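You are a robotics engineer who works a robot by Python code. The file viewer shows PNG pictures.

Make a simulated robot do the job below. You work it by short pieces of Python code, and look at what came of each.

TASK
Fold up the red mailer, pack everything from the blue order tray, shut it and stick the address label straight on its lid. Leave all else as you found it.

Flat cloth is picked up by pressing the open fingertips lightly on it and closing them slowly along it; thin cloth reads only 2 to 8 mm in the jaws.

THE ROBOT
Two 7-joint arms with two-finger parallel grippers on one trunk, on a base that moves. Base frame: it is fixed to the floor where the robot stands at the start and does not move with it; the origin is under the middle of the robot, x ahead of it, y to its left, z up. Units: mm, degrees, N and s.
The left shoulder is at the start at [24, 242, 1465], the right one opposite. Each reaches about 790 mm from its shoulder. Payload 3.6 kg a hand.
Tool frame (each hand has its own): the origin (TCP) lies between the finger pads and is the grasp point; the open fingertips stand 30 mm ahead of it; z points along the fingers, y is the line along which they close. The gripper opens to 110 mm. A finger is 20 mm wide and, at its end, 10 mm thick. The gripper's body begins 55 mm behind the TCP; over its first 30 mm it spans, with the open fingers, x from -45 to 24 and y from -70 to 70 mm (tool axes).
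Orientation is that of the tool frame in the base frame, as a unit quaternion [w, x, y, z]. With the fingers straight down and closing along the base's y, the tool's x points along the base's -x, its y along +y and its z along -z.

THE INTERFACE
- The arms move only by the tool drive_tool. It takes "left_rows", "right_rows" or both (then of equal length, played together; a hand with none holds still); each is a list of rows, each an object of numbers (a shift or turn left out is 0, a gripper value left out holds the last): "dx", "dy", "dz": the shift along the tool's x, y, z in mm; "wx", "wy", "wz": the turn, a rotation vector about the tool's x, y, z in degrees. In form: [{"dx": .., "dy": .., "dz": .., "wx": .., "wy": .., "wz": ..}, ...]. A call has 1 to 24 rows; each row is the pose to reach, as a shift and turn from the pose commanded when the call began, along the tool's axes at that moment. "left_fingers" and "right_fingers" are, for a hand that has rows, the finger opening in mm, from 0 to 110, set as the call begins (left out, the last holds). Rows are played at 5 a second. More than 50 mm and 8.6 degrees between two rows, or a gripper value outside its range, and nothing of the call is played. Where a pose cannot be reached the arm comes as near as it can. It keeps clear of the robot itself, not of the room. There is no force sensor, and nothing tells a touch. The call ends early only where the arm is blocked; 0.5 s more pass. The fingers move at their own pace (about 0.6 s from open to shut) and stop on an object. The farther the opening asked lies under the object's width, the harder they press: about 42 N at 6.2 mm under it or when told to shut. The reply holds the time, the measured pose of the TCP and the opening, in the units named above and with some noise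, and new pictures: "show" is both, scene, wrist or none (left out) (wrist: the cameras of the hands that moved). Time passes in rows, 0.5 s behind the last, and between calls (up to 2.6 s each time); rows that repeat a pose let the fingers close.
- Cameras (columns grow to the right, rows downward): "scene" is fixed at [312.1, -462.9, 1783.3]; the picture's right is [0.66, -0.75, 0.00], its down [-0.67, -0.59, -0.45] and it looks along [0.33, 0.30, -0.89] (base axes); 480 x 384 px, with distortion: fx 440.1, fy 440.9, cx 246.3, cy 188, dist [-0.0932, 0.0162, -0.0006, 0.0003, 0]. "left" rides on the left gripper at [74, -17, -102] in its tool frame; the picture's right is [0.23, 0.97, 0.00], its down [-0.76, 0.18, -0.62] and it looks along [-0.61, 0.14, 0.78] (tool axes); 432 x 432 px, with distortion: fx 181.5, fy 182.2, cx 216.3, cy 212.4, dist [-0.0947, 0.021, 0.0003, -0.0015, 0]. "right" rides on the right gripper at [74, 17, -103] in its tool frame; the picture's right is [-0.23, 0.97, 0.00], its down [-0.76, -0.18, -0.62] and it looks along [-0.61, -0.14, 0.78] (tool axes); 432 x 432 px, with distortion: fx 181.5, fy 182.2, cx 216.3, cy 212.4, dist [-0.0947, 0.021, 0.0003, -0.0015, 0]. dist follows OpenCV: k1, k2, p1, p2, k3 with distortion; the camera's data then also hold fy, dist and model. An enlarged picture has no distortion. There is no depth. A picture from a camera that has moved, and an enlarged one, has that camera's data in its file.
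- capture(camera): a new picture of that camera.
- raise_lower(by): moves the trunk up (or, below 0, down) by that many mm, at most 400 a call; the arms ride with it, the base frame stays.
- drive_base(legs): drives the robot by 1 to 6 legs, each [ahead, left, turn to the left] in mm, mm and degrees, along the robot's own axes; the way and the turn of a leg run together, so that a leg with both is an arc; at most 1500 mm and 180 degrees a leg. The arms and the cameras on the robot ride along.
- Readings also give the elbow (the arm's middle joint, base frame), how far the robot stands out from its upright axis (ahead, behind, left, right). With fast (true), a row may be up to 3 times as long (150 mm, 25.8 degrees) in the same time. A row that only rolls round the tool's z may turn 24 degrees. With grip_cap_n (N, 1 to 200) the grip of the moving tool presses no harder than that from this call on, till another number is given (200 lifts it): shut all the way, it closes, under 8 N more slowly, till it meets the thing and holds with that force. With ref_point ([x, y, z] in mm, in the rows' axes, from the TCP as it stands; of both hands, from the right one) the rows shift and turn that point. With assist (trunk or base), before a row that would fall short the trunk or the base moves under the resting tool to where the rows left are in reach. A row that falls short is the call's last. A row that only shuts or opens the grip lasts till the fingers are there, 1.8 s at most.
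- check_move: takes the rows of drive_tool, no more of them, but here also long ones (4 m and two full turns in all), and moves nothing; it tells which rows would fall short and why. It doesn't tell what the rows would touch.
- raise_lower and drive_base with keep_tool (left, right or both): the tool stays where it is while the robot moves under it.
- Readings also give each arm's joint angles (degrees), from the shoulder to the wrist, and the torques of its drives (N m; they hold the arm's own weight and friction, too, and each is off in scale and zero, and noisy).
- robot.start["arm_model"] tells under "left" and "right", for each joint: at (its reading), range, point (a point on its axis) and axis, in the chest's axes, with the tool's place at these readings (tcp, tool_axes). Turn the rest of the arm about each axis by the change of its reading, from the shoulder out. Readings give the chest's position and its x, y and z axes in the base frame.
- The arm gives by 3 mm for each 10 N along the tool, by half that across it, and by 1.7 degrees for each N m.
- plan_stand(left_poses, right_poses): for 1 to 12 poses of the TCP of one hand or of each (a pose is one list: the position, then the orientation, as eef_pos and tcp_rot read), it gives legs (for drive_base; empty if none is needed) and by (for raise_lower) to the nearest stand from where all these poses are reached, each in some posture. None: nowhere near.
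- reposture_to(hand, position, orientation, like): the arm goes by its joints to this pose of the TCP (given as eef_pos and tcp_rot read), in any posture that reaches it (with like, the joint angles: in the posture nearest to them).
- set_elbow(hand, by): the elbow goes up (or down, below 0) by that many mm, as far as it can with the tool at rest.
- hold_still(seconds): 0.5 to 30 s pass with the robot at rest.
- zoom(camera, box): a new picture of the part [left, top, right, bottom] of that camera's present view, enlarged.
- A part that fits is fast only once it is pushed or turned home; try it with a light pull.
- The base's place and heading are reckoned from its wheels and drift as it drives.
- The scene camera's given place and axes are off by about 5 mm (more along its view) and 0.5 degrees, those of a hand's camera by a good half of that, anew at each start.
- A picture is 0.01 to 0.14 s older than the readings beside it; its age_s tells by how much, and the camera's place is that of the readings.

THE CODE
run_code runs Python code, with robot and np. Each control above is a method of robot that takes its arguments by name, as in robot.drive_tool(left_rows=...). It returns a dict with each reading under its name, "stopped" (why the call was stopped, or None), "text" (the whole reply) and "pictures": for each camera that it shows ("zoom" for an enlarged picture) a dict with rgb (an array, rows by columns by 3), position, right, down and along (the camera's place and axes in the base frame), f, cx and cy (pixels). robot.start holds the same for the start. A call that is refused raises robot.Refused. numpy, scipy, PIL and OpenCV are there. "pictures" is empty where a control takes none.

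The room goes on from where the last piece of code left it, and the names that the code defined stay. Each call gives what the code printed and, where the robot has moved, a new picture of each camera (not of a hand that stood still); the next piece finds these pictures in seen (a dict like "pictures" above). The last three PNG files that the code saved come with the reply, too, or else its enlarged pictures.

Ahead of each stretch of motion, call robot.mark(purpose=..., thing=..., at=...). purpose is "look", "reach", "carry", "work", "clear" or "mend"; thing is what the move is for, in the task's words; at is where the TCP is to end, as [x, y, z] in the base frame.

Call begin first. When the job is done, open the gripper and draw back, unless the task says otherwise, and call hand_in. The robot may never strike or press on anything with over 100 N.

Request:
begin()

```text
The code runs in /workdir/runs/start0.
time: 0.0
left_eef_pos: [417.8, 474.6, 1051.4]
left_tcp_rot: [-0.001, -0.001, 1.0, 0.001]
left_grip_width: 110.2
left_joint angles: [20.4, 26.5, 10.6, 75.5, 65.3, -125.8, 28.3]
left_joint torques: [14.96, 5.82, 1.76, 4.76, -0.12, 0.02, 0.02]
left_elbow: [144.5, 384.9, 1212.9]
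right_eef_pos: [371.7, -296.0, 988.8]
right_tcp_rot: [0.0, 0.0, 1.0, 0.0]
right_grip_width: 110.0
right_joint angles: [8.5, -6.6, 16.6, 93.8, 128.3, 123.7, 119.8]
right_joint torques: [8.25, 0.66, -1.9, 3.16, -0.03, -0.06, -0.05]
right_elbow: [95.0, -214.7, 1159.8]
trunk travel left (down, up): [-578.0, 185.0]
robot x, y, heading: [-1.5, 1.6, -0.1]
stands out: [474.0, 273.0, 545.0, 365.0]
chest position: [4.3, -0.3, 1464.5]
chest axes: [[0.9999, 0.0, -0.0102], [0.0, 1.0, -0.0001], [0.0102, 0.0001, 0.9999]]
at 0 s; pictures: scene, right, left
```

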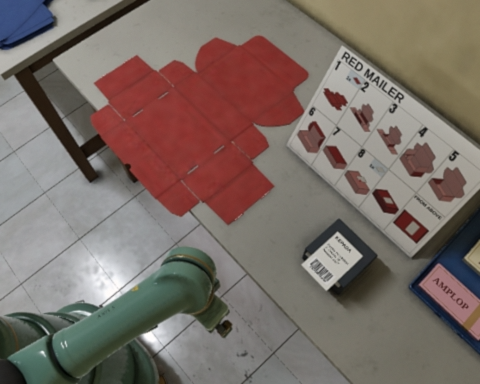

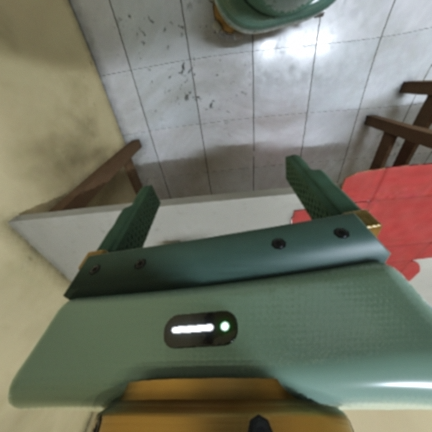

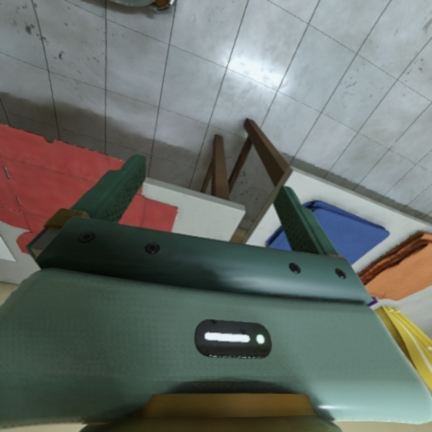

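```python
import os
from PIL import Image
print(robot.start.keys())
for k,v in robot.start.items():
    if k!='pictures': print(k,v)
def zz(cam,box,name):
    r=robot.zoom(camera=cam,box=box)
    p=r['pictures']['zoom']
    Image.fromarray(p['rgb']).save(name)
    print({k:v for k,v in p.items() if k!='rgb'},p['rgb'].shape)
    return p
a=zz('scene',[280,40,480,260],'a.png')
b=zz('scene',[80,20,320,240],'b.png')
c=zz('scene',[290,200,480,384],'c.png')
```

```text
dict_keys(['stopped', 'text', 'time', 'left_eef_pos', 'left_tcp_rot', 'left_grip_width', 'left_joint angles', 'left_joint torques', 'left_elbow', 'right_eef_pos', 'right_tcp_rot', 'right_grip_width', 'right_joint angles', 'right_joint torques', 'right_elbow', 'trunk travel left (down, up)', 'robot x, y, heading', 'stands out', 'chest position', 'chest axes', 'pictures', 'arm_model'])
stopped None
text time: 0.0
left_eef_pos: [417.8, 474.6, 1051.4]
left_tcp_rot: [-0.001, -0.001, 1.0, 0.001]
left_grip_width: 110.2
left_joint angles: [20.4, 26.5, 10.6, 75.5, 65.3, -125.8, 28.3]
left_joint torques: [14.96, 5.82, 1.76, 4.76, -0.12, 0.02, 0.02]
left_elbow: [144.5, 384.9, 1212.9]
right_eef_pos: [371.7, -296.0, 988.8]
right_tcp_rot: [0.0, 0.0, 1.0, 0.0]
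right_grip_width: 110.0
right_joint angles: [8.5, -6.6, 16.6, 93.8, 128.3, 123.7, 119.8]
right_joint torques: [8.25, 0.66, -1.9, 3.16, -0.03, -0.06, -0.05]
right_elbow: [95.0, -214.7, 1159.8]
trunk travel left (down, up): [-578.0, 185.0]
robot x, y, heading: [-1.5, 1.6, -0.1]
stands out: [474.0, 273.0, 545.0, 365.0]
chest position: [4.3, -0.3, 1464.5]
chest axes: [[0.9999, 0.0, -0.0102], [0.0, 1.0, -0.0001], [0.0102, 0.0001, 0.9999]]
time 0.0
left_eef_pos [417.8, 474.6, 1051.4]
left_tcp_rot [-0.001, -0.001, 1.0, 0.001]
left_grip_width 110.2
left_joint angles [20.4, 26.5, 10.6, 75.5, 65.3, -125.8, 28.3]
left_joint torques [14.96, 5.82, 1.76, 4.76, -0.12, 0.02, 0.02]
left_elbow [144.5, 384.9, 1212.9]
right_eef_pos [371.7, -296.0, 988.8]
right_tcp_rot [0.0, 0.0, 1.0, 0.0]
right_grip_width 110.0
right_joint angles [8.5, -6.6, 16.6, 93.8, 128.3, 123.7, 119.8]
right_joint torques [8.25, 0.66, -1.9, 3.16, -0.03, -0.06, -0.05]
right_elbow [95.0, -214.7, 1159.8]
trunk travel left (down, up) [-578.0, 185.0]
robot x, y, heading [-1.5, 1.6, -0.1]
stands out [474.0, 273.0, 545.0, 365.0]
chest position [4.3, -0.3, 1464.5]
chest axes [[0.9999, 0.0, -0.0102], [0.0, 1.0, -0.0001], [0.0102, 0.0001, 0.9999]]
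arm_model {'left': {'at': [20.38, 26.52, 10.63, 75.55, 65.25, -125.8, 28.32], 'range': [[-66.0, 170.0], [-23.0, 147.0], [-147.0, 147.0], [2.0, 144.0], [-164.0, 164.0], [-164.0, 164.0], [-172.0, 172.0]], 'point': [[19.5, 173.5, 0.3], [19.5, 241.6, 0.3], [48.7, 283.4, -78.2], [142.9, 385.7, -249.1], [232.0, 422.1, -257.7], [416.5, 475.3, -219.0], [417.0, 475.3, -274.0]], 'axis': [[0.0, -1.0, -0.0001], [0.9373, 0.0, 0.3486], [-0.3119, -0.4466, 0.8386], [0.326, -0.8793, -0.3471], [-0.9421, -0.2713, -0.1973], [-0.4154, -0.7622, 0.4965], [-0.0094, 0.0003, 1.0]], 'slides': [False, False, False, False, False, False, False], 'tcp': [418.3, 475.2, -409.0], 'tool_axes': [[-1.0, -0.0001, -0.0094], [-0.0001, 1.0, -0.0003], [0.0094, -0.0003, -1.0]]}, 'right': {'at': [8.54, -6.64, 16.59, 93.8, 128.27, 123.66, 119.81], 'range': [[-66.0, 170.0], [-23.0, 147.0], [-147.0, 147.0], [2.0, 144.0], [-164.0, 164.0], [-164.0, 164.0], [-172.0, 172.0]], 'point': [[19.5, -173.8, 0.2], [19.5, -241.9, 0.2], [33.4, -231.0, -91.7], [93.4, -214.0, -303.0], [186.3, -238.0, -315.3], [370.5, -294.9, -281.1], [371.0, -294.9, -336.1]], 'axis': [[0.0, -1.0, -0.0001], [-0.9889, 0.0, -0.1488], [0.1478, 0.1158, -0.9822], [-0.2658, -0.9519, -0.1522], [0.9408, -0.2906, 0.1747], [0.7562, 0.431, -0.4924], [0.01, 0.0006, -1.0]], 'slides': [False, False, False, False, False, False, False], 'tcp': [372.4, -294.8, -471.1], 'tool_axes': [[-1.0, -0.0003, -0.01], [-0.0003, 1.0, 0.0006], [0.01, 0.0006, -1.0]]}}
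{'position': array([ 312.1, -462.9, 1783.3]), 'right': array([ 0.6632, -0.7484,  0.    ]), 'down': array([-0.6695, -0.5933, -0.447 ]), 'along': array([ 0.3345,  0.2964, -0.8945]), 'f': 743.7, 'cx': 40.1, 'cy': 258.7, 'age_s': 0.067} (384, 480, 3)
{'position': array([ 312.1, -462.9, 1783.3]), 'right': array([ 0.6632, -0.7484,  0.    ]), 'down': array([-0.6695, -0.5933, -0.447 ]), 'along': array([ 0.3345,  0.2964, -0.8945]), 'f': 751.4, 'cx': 321.8, 'cy': 293.8, 'age_s': 0.067} (384, 480, 3)
{'position': array([ 312.1, -462.9, 1783.3]), 'right': array([ 0.6632, -0.7484,  0.    ]), 'down': array([-0.6695, -0.5933, -0.447 ]), 'along': array([ 0.3345,  0.2964, -0.8945]), 'f': 875.8, 'cx': -38.1, 'cy': -23.9, 'age_s': 0.067} (384, 480, 3)
at 0 s; pictures: a.png, b.png, c.png
```

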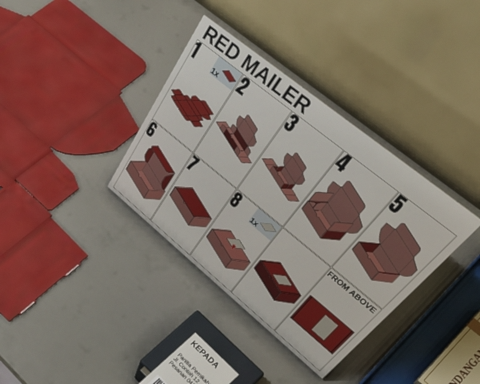

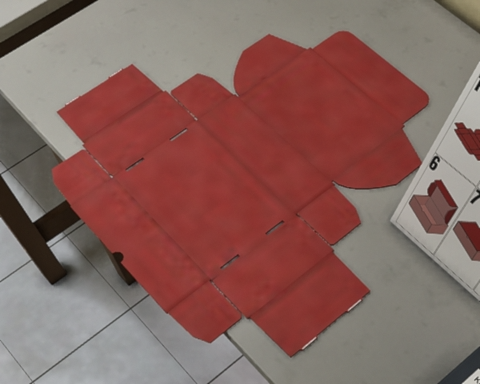

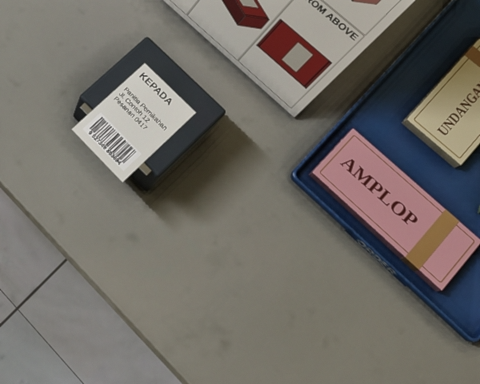

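```python
def zup(cam,box,name,s=2):
    r=robot.zoom(camera=cam,box=box)
    p=r['pictures']['zoom']
    im=Image.fromarray(p['rgb']); im=im.resize((im.width*s,im.height*s),Image.LANCZOS); im.save(name)
    return p
zup('scene',[310,65,400,145],'a.png')
zup('scene',[385,125,475,205],'b.png')
zup('scene',[290,115,400,215],'c.png')
```

```text
at 0 s; pictures: a.png, b.png, c.png
```

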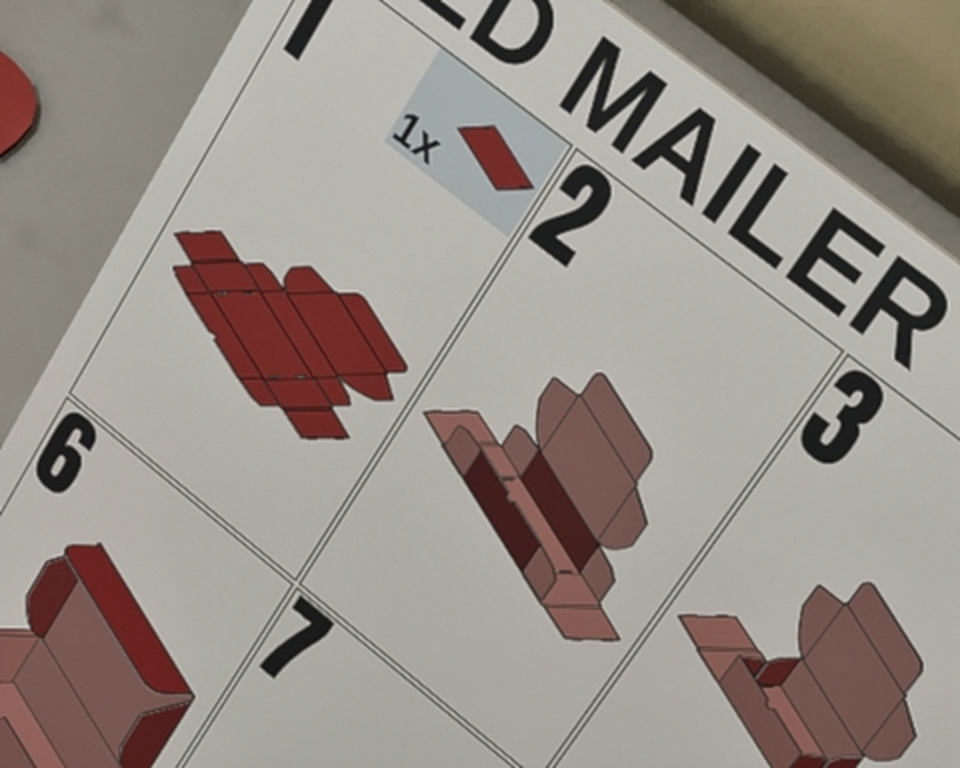

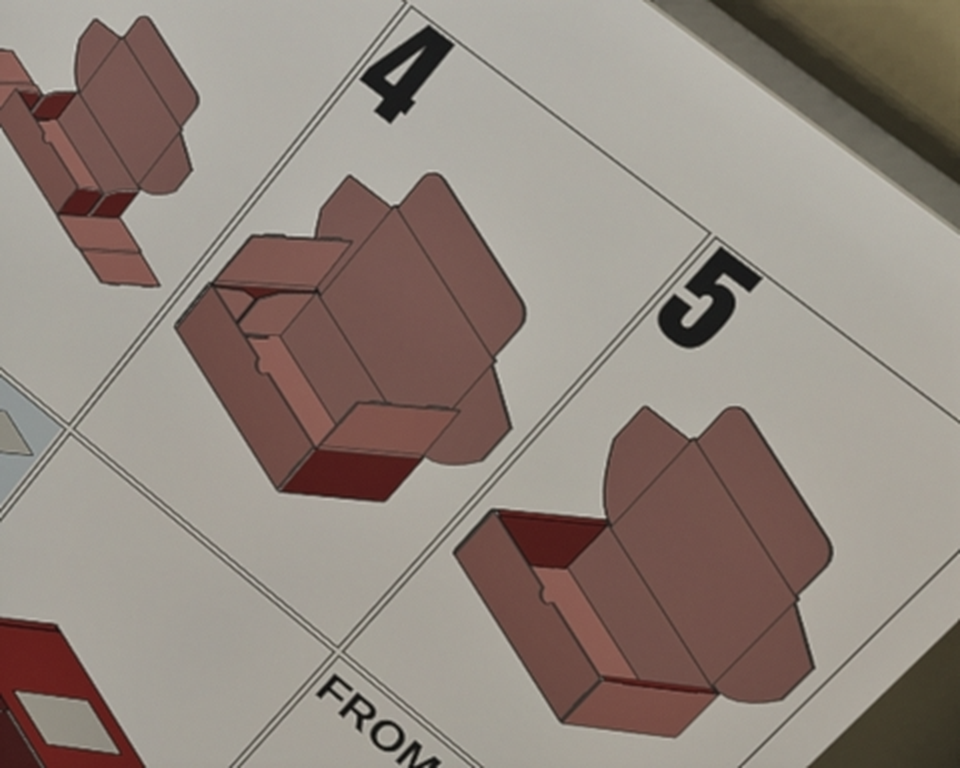

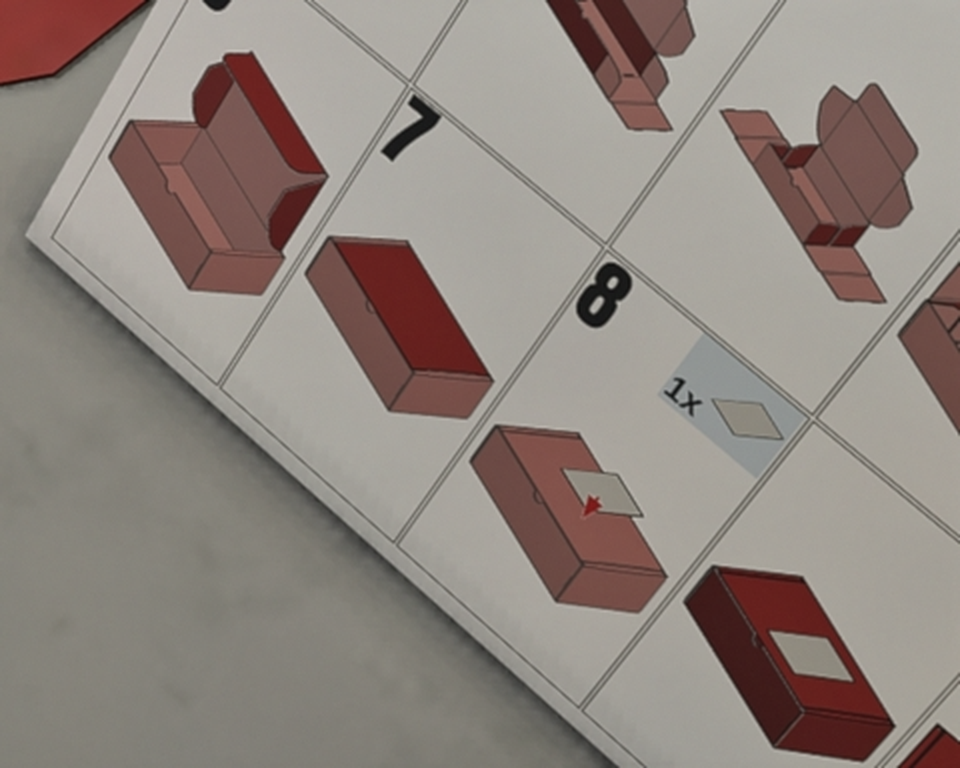

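```python
L1=zup('left',[0,110,190,262],'a.png')
R1=zup('right',[270,150,432,290],'b.png')
S1=zup('scene',[80,90,290,240],'c.png')
for p in (L1,R1,S1): print({k:v for k,v in p.items() if k!='rgb'},p['rgb'].shape)
print({k:v for k,v in robot.start['pictures']['left'].items() if k!='rgb'})
```

```text
{'position': array([ 344.9,  458.7, 1153.9]), 'right': array([-0.227 ,  0.9739,  0.0015]), 'down': array([0.7629, 0.1768, 0.6219]), 'along': array([ 0.6053,  0.1424, -0.7831]), 'f': 366.2, 'cx': 485.0, 'cy': 275.6, 'age_s': 0.022} (432, 432, 3)
{'position': array([ 299.5, -276.4, 1092.4]), 'right': array([ 2.269e-01,  9.739e-01, -2.000e-04]), 'down': array([ 0.7611, -0.1771,  0.624 ]), 'along': array([ 0.6077, -0.1417, -0.7814]), 'f': 415.8, 'cx': -124.3, 'cy': 196.7, 'age_s': 0.037} (432, 432, 3)
{'position': array([ 312.1, -462.9, 1783.3]), 'right': array([ 0.6632, -0.7484,  0.    ]), 'down': array([-0.6695, -0.5933, -0.447 ]), 'along': array([ 0.3345,  0.2964, -0.8945]), 'f': 990.5, 'cx': 381.1, 'cy': 244.5, 'age_s': 0.067} (384, 480, 3)
{'position': array([ 344.9,  458.7, 1153.9]), 'right': array([-0.227 ,  0.9739,  0.0015]), 'down': array([0.7629, 0.1768, 0.6219]), 'along': array([ 0.6053,  0.1424, -0.7831]), 'f': 181.5, 'cx': 216.3, 'cy': 212.4, 'fy': 182.2, 'dist': array([-0.0947,  0.021 ,  0.0003, -0.0015,  0.    ]), 'model': 'radial', 'age_s': 0.022}
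at 0 s; pictures: a.png, b.png, c.png
```

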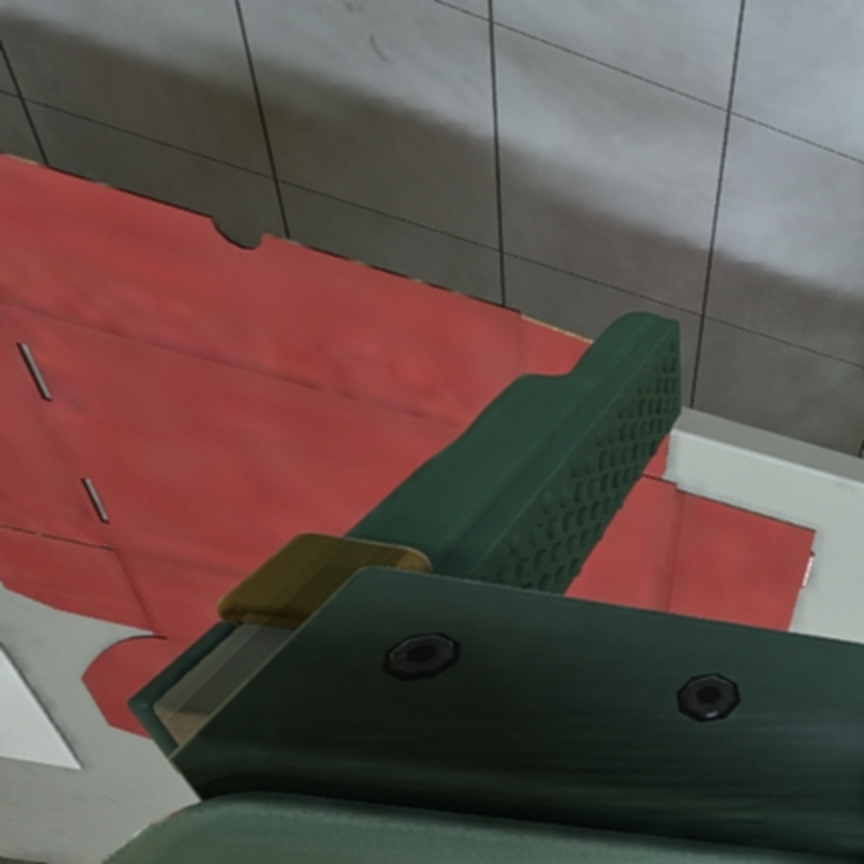

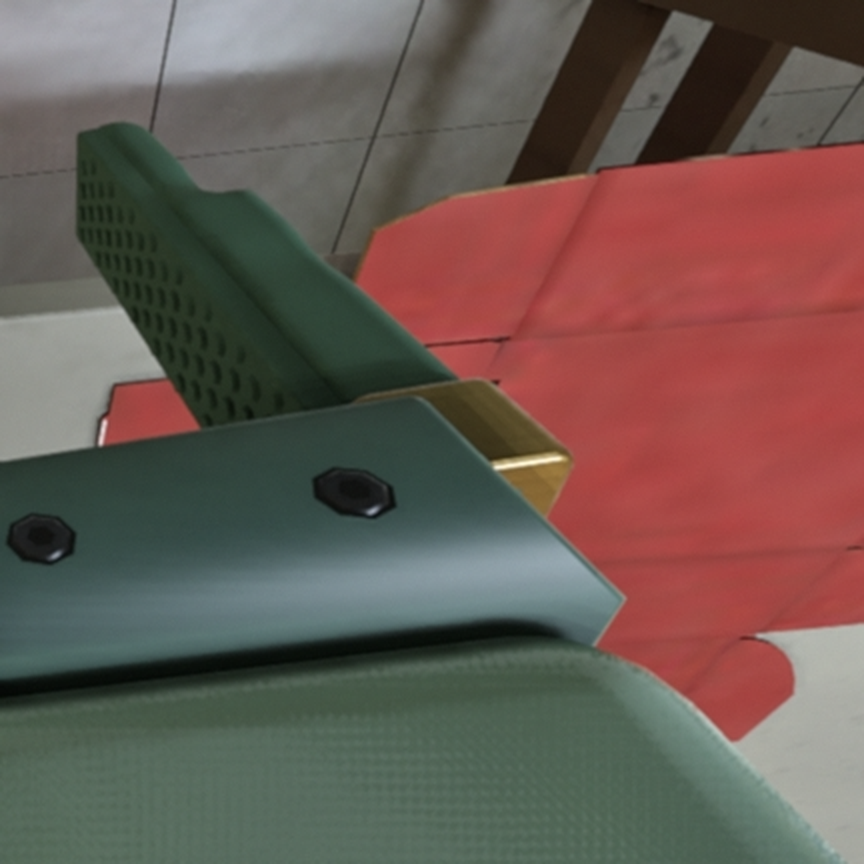

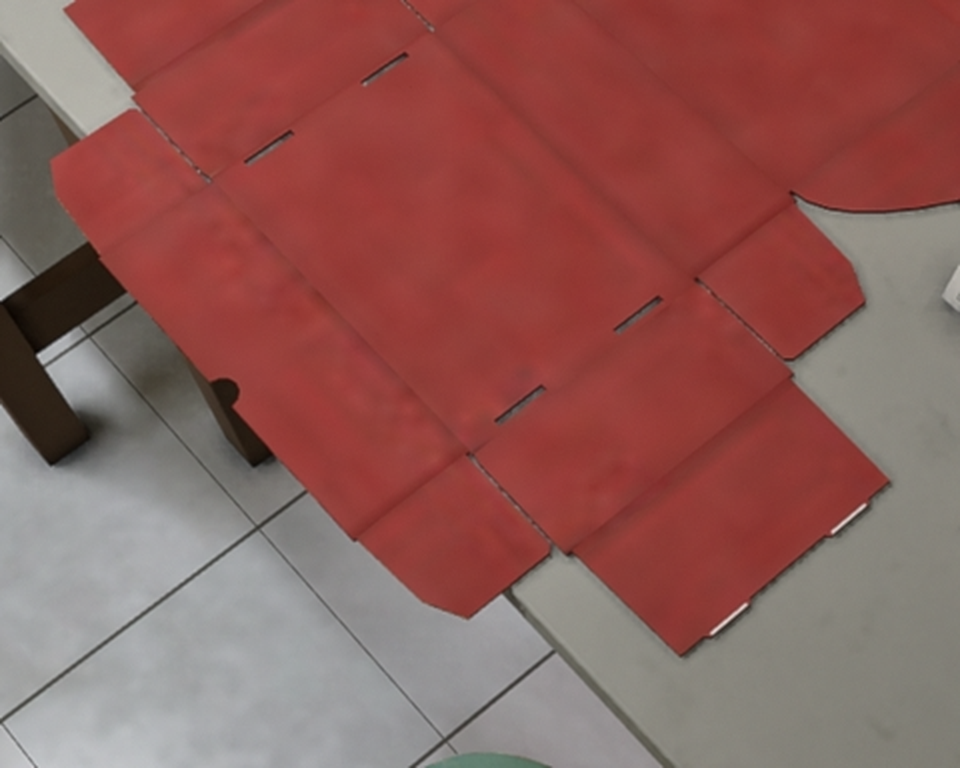

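```python
import cv2
from scipy.spatial.transform import Rotation as Rot
np.set_printoptions(precision=1,suppress=True,linewidth=160)
def ray(p,u,v,s=1):
    u=(u+0.5)/s-0.5; v=(v+0.5)/s-0.5
    if 'dist' in p:
        K=np.array([[p['f'],0,p['cx']],[0,p.get('fy',p['f']),p['cy']],[0,0,1]])
        x,y=cv2.undistortPoints(np.array([[[u,v]]],float),K,np.array(p['dist']))[0,0]
    else:
        x=(u-p['cx'])/p['f']; y=(v-p['cy'])/p['f']
    d=np.array(p['along'])+x*np.array(p['right'])+y*np.array(p['down'])
    return np.array(p['position'],float),d/np.linalg.norm(d)
def onz(p,u,v,z,s=1):
    o,d=ray(p,u,v,s); return o+d*(z-o[2])/d[2]
def onplane(p,u,v,pt,n,s=1):
    o,d=ray(p,u,v,s); n=np.array(n,float); return o+d*np.dot(np.array(pt)-o,n)/np.dot(d,n)
def tri(*rs):
    A=np.zeros((3,3));b=np.zeros(3)
    for o,d in rs:
        M=np.eye(3)-np.outer(d,d);A+=M;b+=M@o
    x=np.linalg.solve(A,b)
    return x,[round(float(np.linalg.norm(np.cross(x-o,d))),1) for o,d in rs]
def proj(p,X,s=1):
    X=np.atleast_2d(np.array(X,float))-np.array(p['position'])
    c=np.stack([X@p['right'],X@p['down'],X@p['along']],1)
    x=c[:,0]/c[:,2];y=c[:,1]/c[:,2]
    if 'dist' in p:
        k1,k2,p1,p2,k3=p['dist'];r2=x*x+y*y;f=1+k1*r2+k2*r2*r2+k3*r2**3
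        x,y=x*f+2*p1*x*y+p2*(r2+2*x*x),y*f+p1*(r2+2*y*y)+2*p2*x*y
    return (np.stack([p['f']*x+p['cx'],p.get('fy',p['f'])*y+p['cy']],1)+0.5)*s-0.5
print('notch R',tri(ray(L1,211,216,2),ray(S1,234,405,2)))
print('notch L',tri(ray(L1,263,234,2),ray(S1,210,381,2)))
print('slot',tri(ray(L1,34,371,2),ray(S1,520,403,2)))
print('slot2',tri(ray(L1,95,500,2),ray(S1,638,314,2)))
print('left tip corner',tri(ray(L1,815,529,2),ray(S1,64,9,2)))
print('FR corner',tri(ray(R1,507,339,2),ray(S1,468,453,2)))
print('FR top',tri(ray(R1,597,172,2),ray(S1,355,541,2)))
print('R tip corner',tri(ray(R1,112,385,2),ray(S1,681,657,2)))
print('lid corner',tri(ray(L1,163,636,2),ray(S1,792,193,2)))
```

```text
notch R (array([519.6, 130.5, 784.4]), [4.7, 4.7])
notch L (array([521.7, 152.5, 785.4]), [3.9, 3.9])
slot (array([628.9,   7.1, 785.4]), [5.3, 5.3])
slot2 (array([717.8,  -3.1, 785.1]), [5.2, 5.2])
left tip corner (array([641.5, 428.1, 783.9]), [5.3, 5.3])
FR corner (array([594.1,  13.9, 775.1]), [0.6, 0.6])
FR top (array([512.2,  21.6, 775.8]), [1.1, 1.1])
R tip corner (array([ 584.2, -161.7,  770.8]), [0.3, 0.3])
lid corner (array([842.1, -15.1, 784.8]), [6.0, 6.0])
at 0 s; pictures: none, as the robot has not moved
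```

```python
def rectify(ps,x0,x1,y0,y1,z,res=0.6,grid=50):
    # picture: up = +x, left = +y
    xs=np.arange(x1,x0,-res); ys=np.arange(y1,y0,-res)
    X,Y=np.meshgrid(xs,ys,indexing='ij')
    P=np.stack([X.ravel(),Y.ravel(),np.full(X.size,z)],1)
    out=np.zeros(X.shape+(3,),np.uint8)
    for p in ps:
        uv=proj(p,P).astype(np.float32).reshape(X.shape+(2,))
        h,w=p['rgb'].shape[:2]
        im=cv2.remap(np.ascontiguousarray(p['rgb']),uv[...,0],uv[...,1],cv2.INTER_CUBIC)
        m=(uv[...,0]>1)&(uv[...,0]<w-2)&(uv[...,1]>1)&(uv[...,1]<h-2)&(((P-p['position'])@p['along']).reshape(X.shape)>0)
        out[m]=im[m]
    if grid:
        for gx in range(int(np.ceil(x0/grid))*grid,int(x1),grid):
            r=int(round((x1-gx)/res)); cv2.line(out,(0,r),(12,r),(255,255,0),1); cv2.putText(out,str(gx),(14,r+4),0,0.4,(255,255,0),1)
            for gy in range(int(np.ceil(y0/grid))*grid,int(y1),grid):
                c=int(round((y1-gy)/res)); cv2.drawMarker(out,(c,r),(0,255,255),cv2.MARKER_CROSS,5,1)
        for gy in range(int(np.ceil(y0/grid))*grid,int(y1),grid):
            c=int(round((y1-gy)/res)); cv2.putText(out,str(gy),(c-12,12),0,0.4,(255,255,0),1)
    return out
def tiles(cam,box,nx,ny,ov=6):
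    l,t,r,b=box; out=[]
    for i in range(nx):
        for j in range(ny):
            bb=[l+(r-l)*i/nx-ov,t+(b-t)*j/ny-ov,l+(r-l)*(i+1)/nx+ov,t+(b-t)*(j+1)/ny+ov]
            W,H=(480,384) if cam=='scene' else (432,432)
            bb=[int(max(0,bb[0])),int(max(0,bb[1])),int(min(W,bb[2])),int(min(H,bb[3]))]
            out.append(robot.zoom(camera=cam,box=bb)['pictures']['zoom'])
    return out
T0=tiles('scene',[0,0,480,384],4,4)
Image.fromarray(rectify(T0,480,1100,-220,480,780,0.6)).save('a.png')
Image.fromarray(rectify(T0,450,1200,-900,-100,780,0.8)).save('b.png')
```

```text
at 0 s; pictures: a.png, b.png
```

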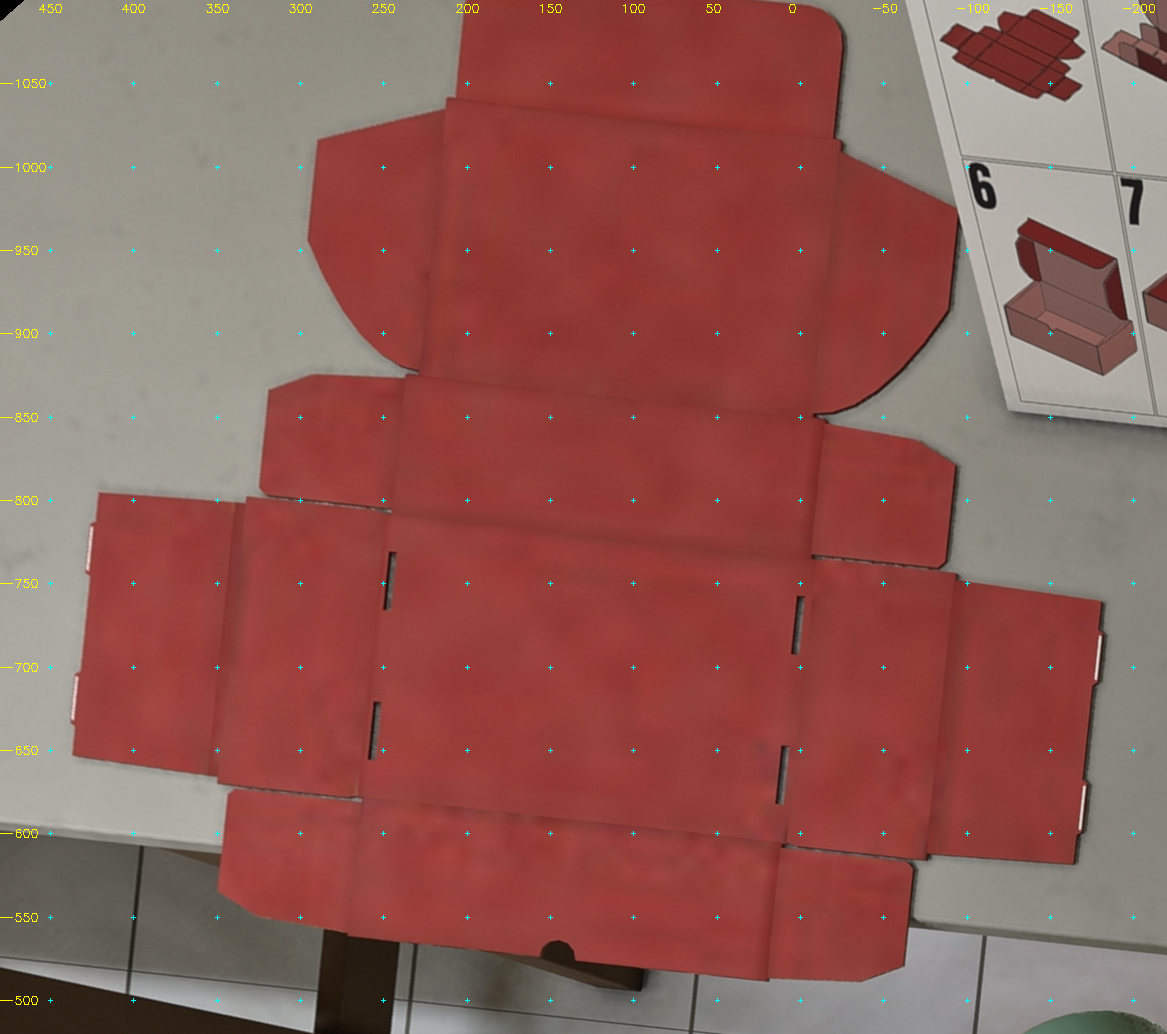

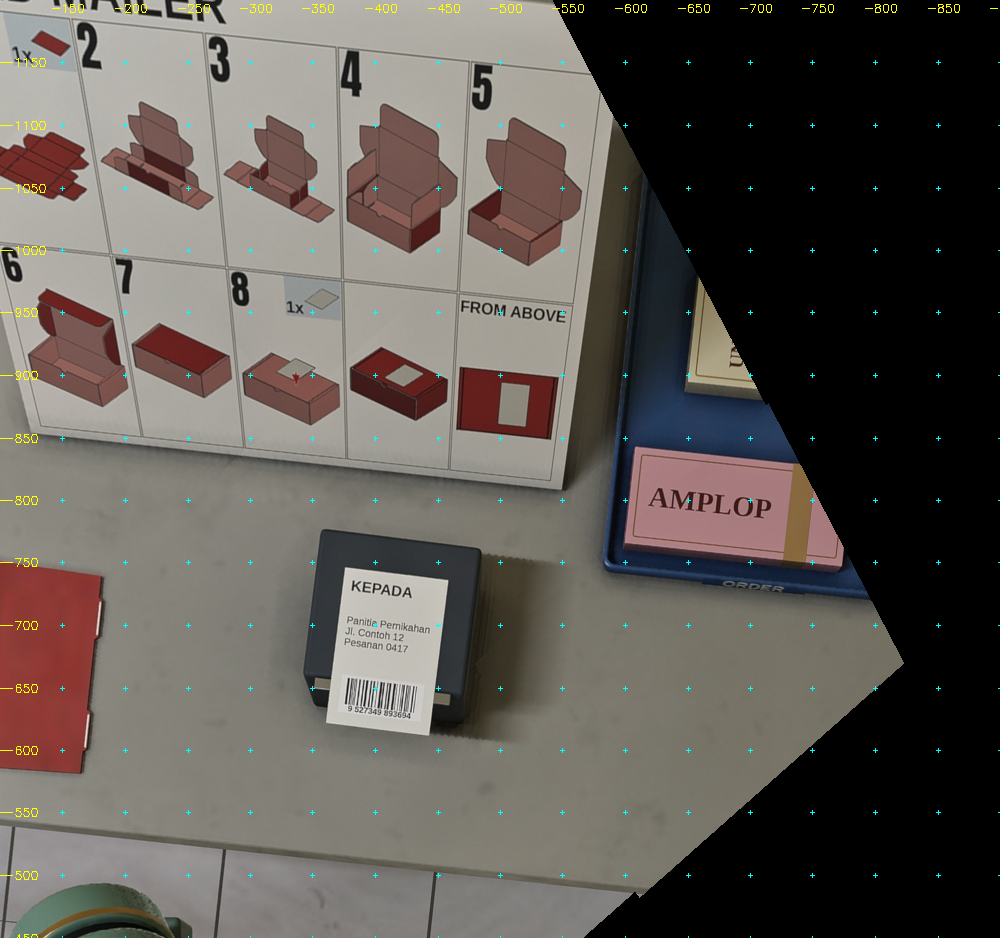

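```python
zup('scene',[205,165,285,229],'a.png')
zup('scene',[235,70,315,134],'b.png')
zup('scene',[0,0,200,160],'c.png')
```

```text
at 0 s; pictures: a.png, b.png, c.png
```

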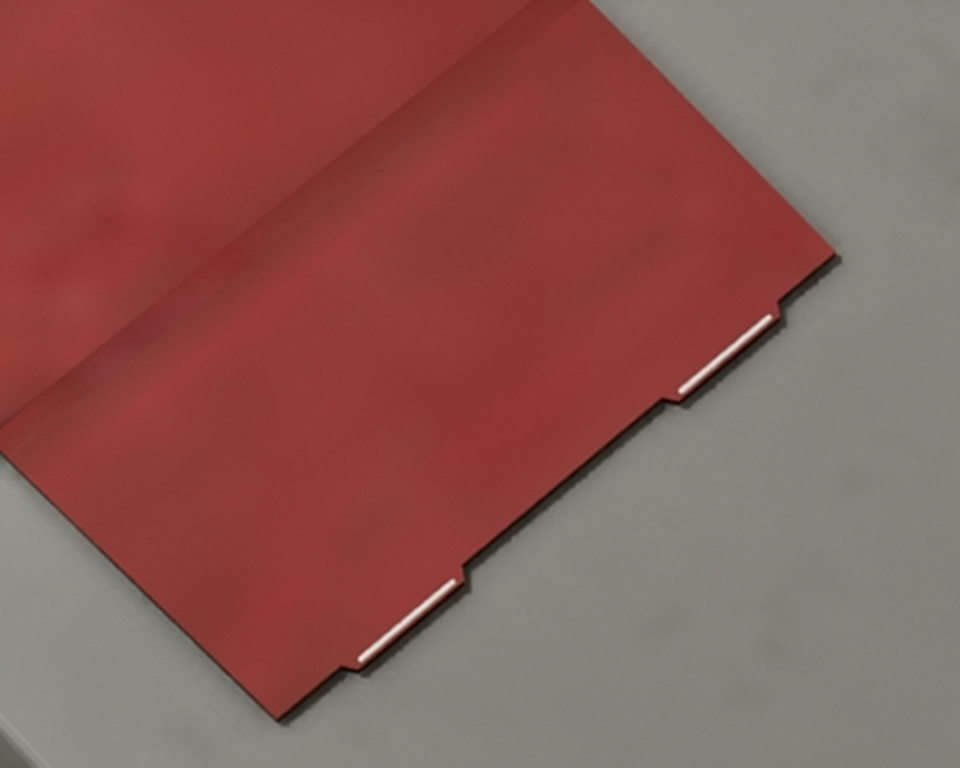

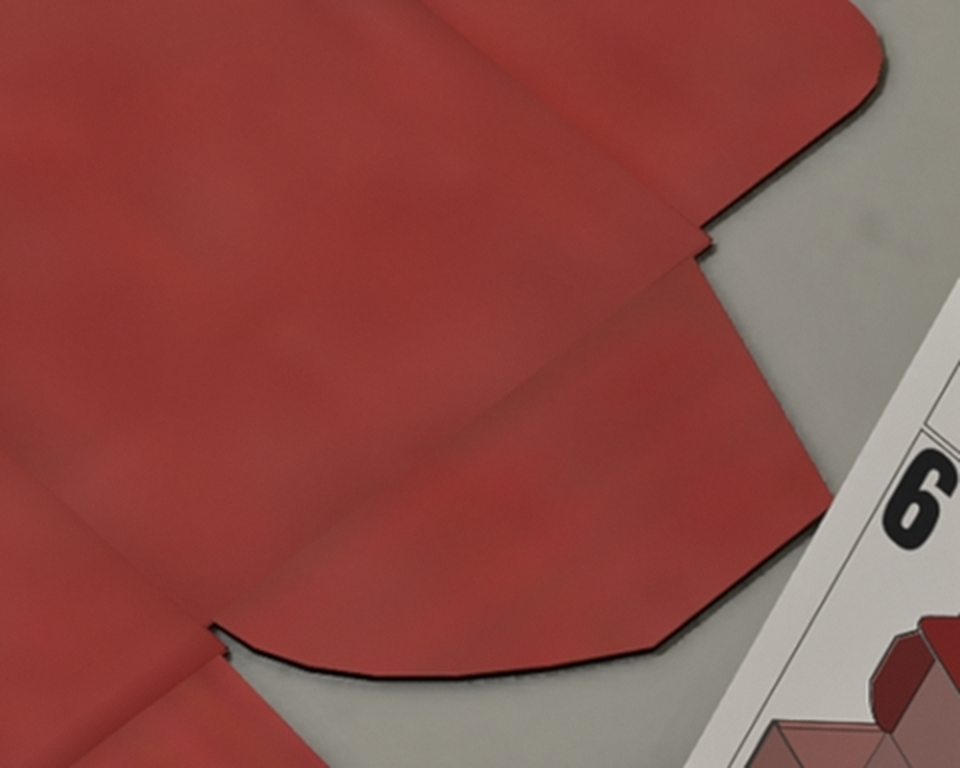

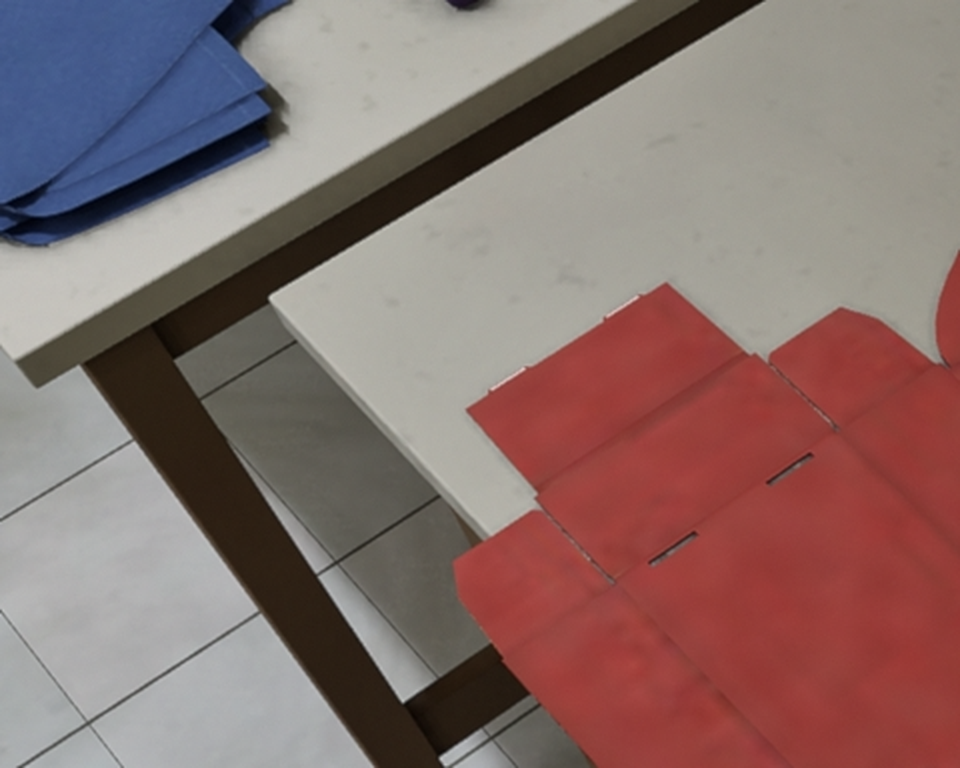

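```python
AM=robot.start['arm_model']
def q2R(q): return Rot.from_quat([q[1],q[2],q[3],q[0]]).as_matrix()
def R2q(R):
    q=Rot.from_matrix(R).as_quat(); return [float(q[3]),float(q[0]),float(q[1]),float(q[2])]
def rv(ax,deg):
    ax=np.array(ax,float); return Rot.from_rotvec(ax/np.linalg.norm(ax)*np.radians(deg)).as_matrix()
def fk(h,q,full=False):
    m=AM[h]; R=np.eye(3); t=np.zeros(3); pts=[];axs=[]
    for i in range(7):
        p=np.array(m['point'][i]);a=np.array(m['axis'][i]);a=a/np.linalg.norm(a)
        pts.append(R@p+t);axs.append(R@a)
        Ri=rv(a,q[i]-m['at'][i]); t=R@(p-Ri@p)+t; R=R@Ri
    P=R@np.array(m['tcp'])+t; Rt=R@np.array(m['tool_axes']).T
    return (P,Rt,np.array(pts),np.array(axs)) if full else (P,Rt)
st=robot.start
def chest(s): return np.array(s['chest position']),np.array(s['chest axes']).T
for h in ('left','right'):
    cp,cR=chest(st); P,R=fk(h,st[h+'_joint angles']); print(cp+cR@P,st[h+'_eef_pos'],R2q(cR@R))
# neighbour table corner / own table corner
Lz=zup('left',[170,100,330,260],'a.png')
Sz=robot.zoom(camera='scene',box=[0,0,200,160])['pictures']['zoom']
print(onz(Sz,271,296,780,2), onz(Sz,18,360,880,2))
Image.fromarray(rectify(T0,480,1200,-260,720,780,0.8)).save('b.png')
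```

```text
[ 418.5  474.4 1051. ] [417.8, 474.6, 1051.4] [-0.0006081234060140112, 0.00033222516639301575, 0.9999994095974423, -0.0008370287502316053]
[ 371.5 -295.4  989.5] [371.7, -296.0, 988.8] [-0.0005338020056615857, 2.9753906031901923e-05, 0.9999997663142988, 0.00042607683787402033]
[623.1 607.1 780. ] [463.9 571.1 880. ]
at 0 s; pictures: a.png, b.png
```

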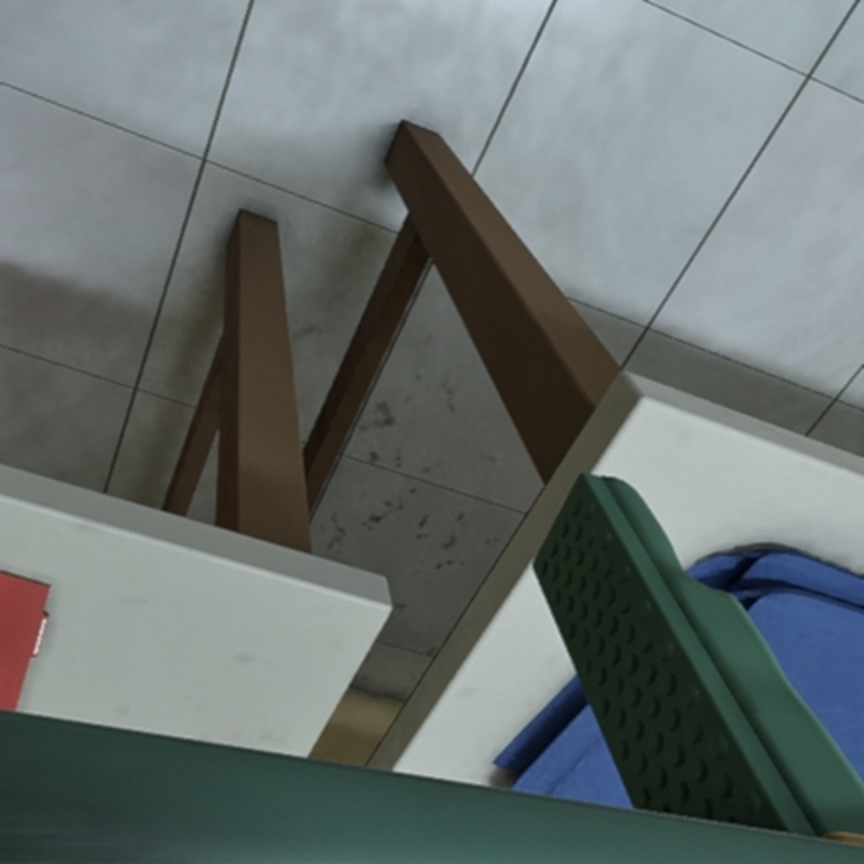

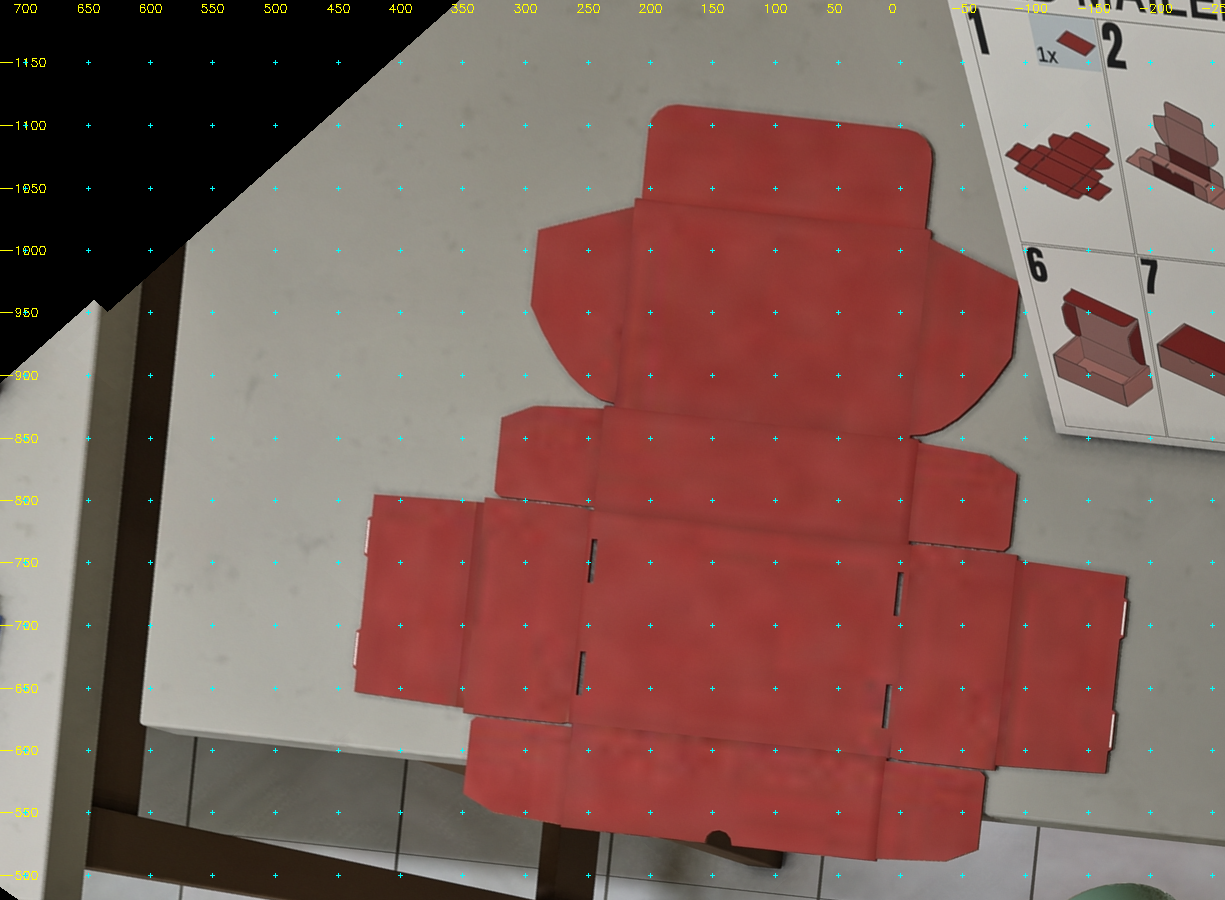

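```python
print('other table',tri(ray(Lz,641,394,2),ray(Sz,18,360,2)))
print('own corner',tri(ray(Lz,391,608,2),ray(Sz,271,296,2)))
print('legs',onz(Lz,242,211,0,2),onz(Lz,404,121,0,2))
from scipy.optimize import least_squares
def ik(h,P,R,cp,cR,q0,wreg=0.02):
    m=AM[h]; lo=np.array(m['range'])[:,0]+1; hi=np.array(m['range'])[:,1]-1
    Pc=cR.T@(np.array(P)-cp); Rc=cR.T@R; q0=np.clip(np.array(q0,float),lo+0.1,hi-0.1)
    def f(q):
        p,r=fk(h,q)
        return np.concatenate([p-Pc,np.degrees(Rot.from_matrix(Rc.T@r).as_rotvec())*3,wreg*(q-q0)])
    s=least_squares(f,q0,bounds=(lo,hi),max_nfev=60)
    return s.x,np.linalg.norm(s.fun[:3]),np.linalg.norm(s.fun[3:6])/3
def frame(z,x):
    z=np.array(z,float);z/=np.linalg.norm(z);x=np.array(x,float);x-=z*(x@z);x/=np.linalg.norm(x)
    return np.stack([x,np.cross(z,x),z],1)
RD=frame([0,0,-1],[-1,0,0])
def trypath(h,poses,cp,q0=None,cR=np.eye(3)):
    q=np.array(q0 if q0 is not None else st[h+'_joint angles'])
    for nm,P,R in poses:
        q,e,a=ik(h,P,R,cp,cR,q); el=cp+cR@fk(h,q,True)[2][3]
        print(h,nm,np.array(P),'q',q.round(0),'err %.1f %.1f'%(e,a),'elbow',el.round(0))
    return q
for h,s in (('left',1),('right',-1)):
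    E=420; cp=np.array([4,0,1240.]); ps=[]
    R0=frame([1,0,0],[0,-s,0]); ax=np.array([E+42,0,780.]); r0=np.array([-77,160*s,0])
    for f in (0.33,0.66): ps.append(('in',np.array([330,220*s,900-100*f]),Rot.from_rotvec(Rot.from_matrix(R0@RD.T).as_rotvec()*f).as_matrix()@RD))
    for a in (0,30,60,90,120): ps.append(('wall%d'%a,ax+rv([0,1,0],a)@r0,rv([0,1,0],a)@R0))
    for a in (0,60,120): ps.append(('ear%d'%a,ax+[-90,127*s,77]+rv([0,0,1],-s*a)@[0,33*s,0],rv([0,0,1],-s*a)@rv([0,1,0],90)@R0))
    ps.append(('mid',np.array([E-50,220*s,850]),rv([0,1,0],45)@frame([1,0,0],[0,-s,0])))
    for a in (0,30,60,90,120): ps.append(('flip%d'%a,np.array([E+122,0,780])+rv([0,1,0],a)@[-157,260*s,0],rv([0,1,0],a)@R0))
    trypath(h,ps,cp)
```

```text
other table (array([473.4, 659.3, 800. ]), [4.2, 4.2])
own corner (array([619.7, 603.3, 779.2]), [4.3, 4.3])
legs [643.6 527.7   0. ] [508.6 683.8   0. ]
left in [330. 220. 867.] q [ -14.   -5.   10.  130.   56. -111.   53.] err 0.0 0.0 elbow [-22. 221. 931.]
left in [330. 220. 834.] q [-25. -22.  23. 120.  66. -63.  16.] err 0.0 0.0 elbow [-78. 135. 964.]
left wall0 [385. 160. 780.] q [-17. -22.  13.  80. 152. -38. -65.] err 0.0 0.0 elbow [-35. 131. 953.]
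left wall30 [395.3 160.  818.5] q [-20. -10.  -7. 109. 153.  35. -92.] err 0.0 0.0 elbow [-56. 183. 943.]
left wall60 [423.5 160.  846.7] q [   0.   -7.  -10.  111.  139.   98. -114.] err 0.0 0.0 elbow [ 53. 197. 932.]
left wall90 [462. 160. 857.] q [  29.    4.  -20.   84.  140.  140. -123.] err 0.0 0.0 elbow [197. 254. 979.]
left wall120 [500.5 160.  846.7] q [  63.   -7.   -7.   11.  143.  126. -126.] err 8.4 3.1 elbow [ 312.  200. 1125.]
left ear0 [372. 160. 857.] q [  62.  -12.   -5.    3.  137.  122. -119.] err 89.4 32.7 elbow [ 307.  176. 1123.]
left ear60 [400.6 143.5 857. ] q [  64.  -13.  -29.    3.  163.  116. -171.] err 78.2 27.5 elbow [ 304.  157. 1129.]
left ear120 [400.6 110.5 857. ] q [  53.  -22.  -55.   13.  163.  103. -171.] err 116.5 40.5 elbow [ 259.  102. 1087.]
left mid [370 220 850] q [ -18.  -22.   10.  124.  159.   70. -132.] err 0.0 0.0 elbow [-38. 129. 954.]
left flip0 [385. 260. 780.] q [-18.  -6.  11.  82. 163. -33. -61.] err 0.0 0.0 elbow [-45. 215. 936.]
left flip30 [406.  260.  858.5] q [-18.  14.  -6. 118. 163.  46. -83.] err 0.0 0.0 elbow [-43. 315. 943.]
left flip60 [463.5 260.  916. ] q [  14.   25.  -16.  113.  163.  110. -102.] err 0.0 0.0 elbow [122. 365. 970.]
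left flip90 [542. 260. 937.] q [  49.   19.  -28.   68.  163.  137. -124.] err 0.0 0.0 elbow [ 268.  329. 1065.]
left flip120 [620.5 260.  916. ] q [  73.    4.  -22.   11.  163.  117. -129.] err 48.8 18.0 elbow [ 330.  250. 1174.]
right in [ 330. -220.  867.] q [ -9. -22.  21. 130. 151. 119. 138.] err 0.0 0.0 elbow [   6. -135.  946.]
right in [ 330. -220.  834.] q [-15. -22.  18. 128. 163.  96. 171.] err 24.3 24.7 elbow [ -23. -133.  950.]
right wall0 [ 385. -160.  780.] q [  2. -22.  27. 109. 163. 103. 171.] err 67.8 62.5 elbow [  61. -137.  947.]
right wall30 [ 395.3 -160.   818.5] q [  4. -22.  30. 110. 163. 110. 171.] err 55.0 41.0 elbow [  69. -138.  948.]
right wall60 [ 423.5 -160.   846.7] q [ 17. -22.  17. 109. 103. 154. 171.] err 56.7 29.0 elbow [ 134. -133.  968.]
right wall90 [ 462. -160.  857.] q [ 31. -22.  18.  85.  80. 163. 171.] err 36.6 14.8 elbow [ 196. -133. 1003.]
right wall120 [ 500.5 -160.   846.7] q [ 49. -22.  36.  54.  63. 163. 171.] err 52.8 13.2 elbow [ 262. -141. 1064.]
right ear0 [ 372. -160.  857.] q [ 12. -22.   9. 107.  83. 163. 171.] err 22.0 12.0 elbow [ 113. -129.  962.]
right ear60 [ 400.6 -143.5  857. ] q [ 14. -19.  -1.  99. 100. 148. 147.] err 0.0 0.0 elbow [ 124. -142.  961.]
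right ear120 [ 400.6 -110.5  857. ] q [ 17.  -6. -18.  96. 115. 153. 105.] err 0.0 0.0 elbow [ 142. -200.  953.]
right mid [ 370 -220  850] q [  2. -22.  37. 119. 163. 116. 171.] err 41.3 27.9 elbow [  56. -141.  945.]
right flip0 [ 385. -260.  780.] q [ 52. -20. 146.  81. 163. 135.  68.] err 2.7 3.1 elbow [ 243. -150. 1036.]
right flip30 [ 406.  -260.   858.5] q [ 80. -22. 146. 114. 143. 112.  93.] err 25.8 9.5 elbow [ 310. -140. 1166.]
right flip60 [ 463.5 -260.   916. ] q [107. -22. 146. 109. 113.  58. 145.] err 23.5 8.6 elbow [ 313. -140. 1303.]
right flip90 [ 542. -260.  937.] q [107. -22. 142.  92.  84.  54. 171.] err 26.5 22.7 elbow [ 314. -142. 1303.]
right flip120 [ 620.5 -260.   916. ] q [ 62.  -6.  26.  42.  77. 163. 171.] err 96.7 16.4 elbow [ 310. -220. 1115.]
at 0 s; pictures: none, as the robot has not moved
```

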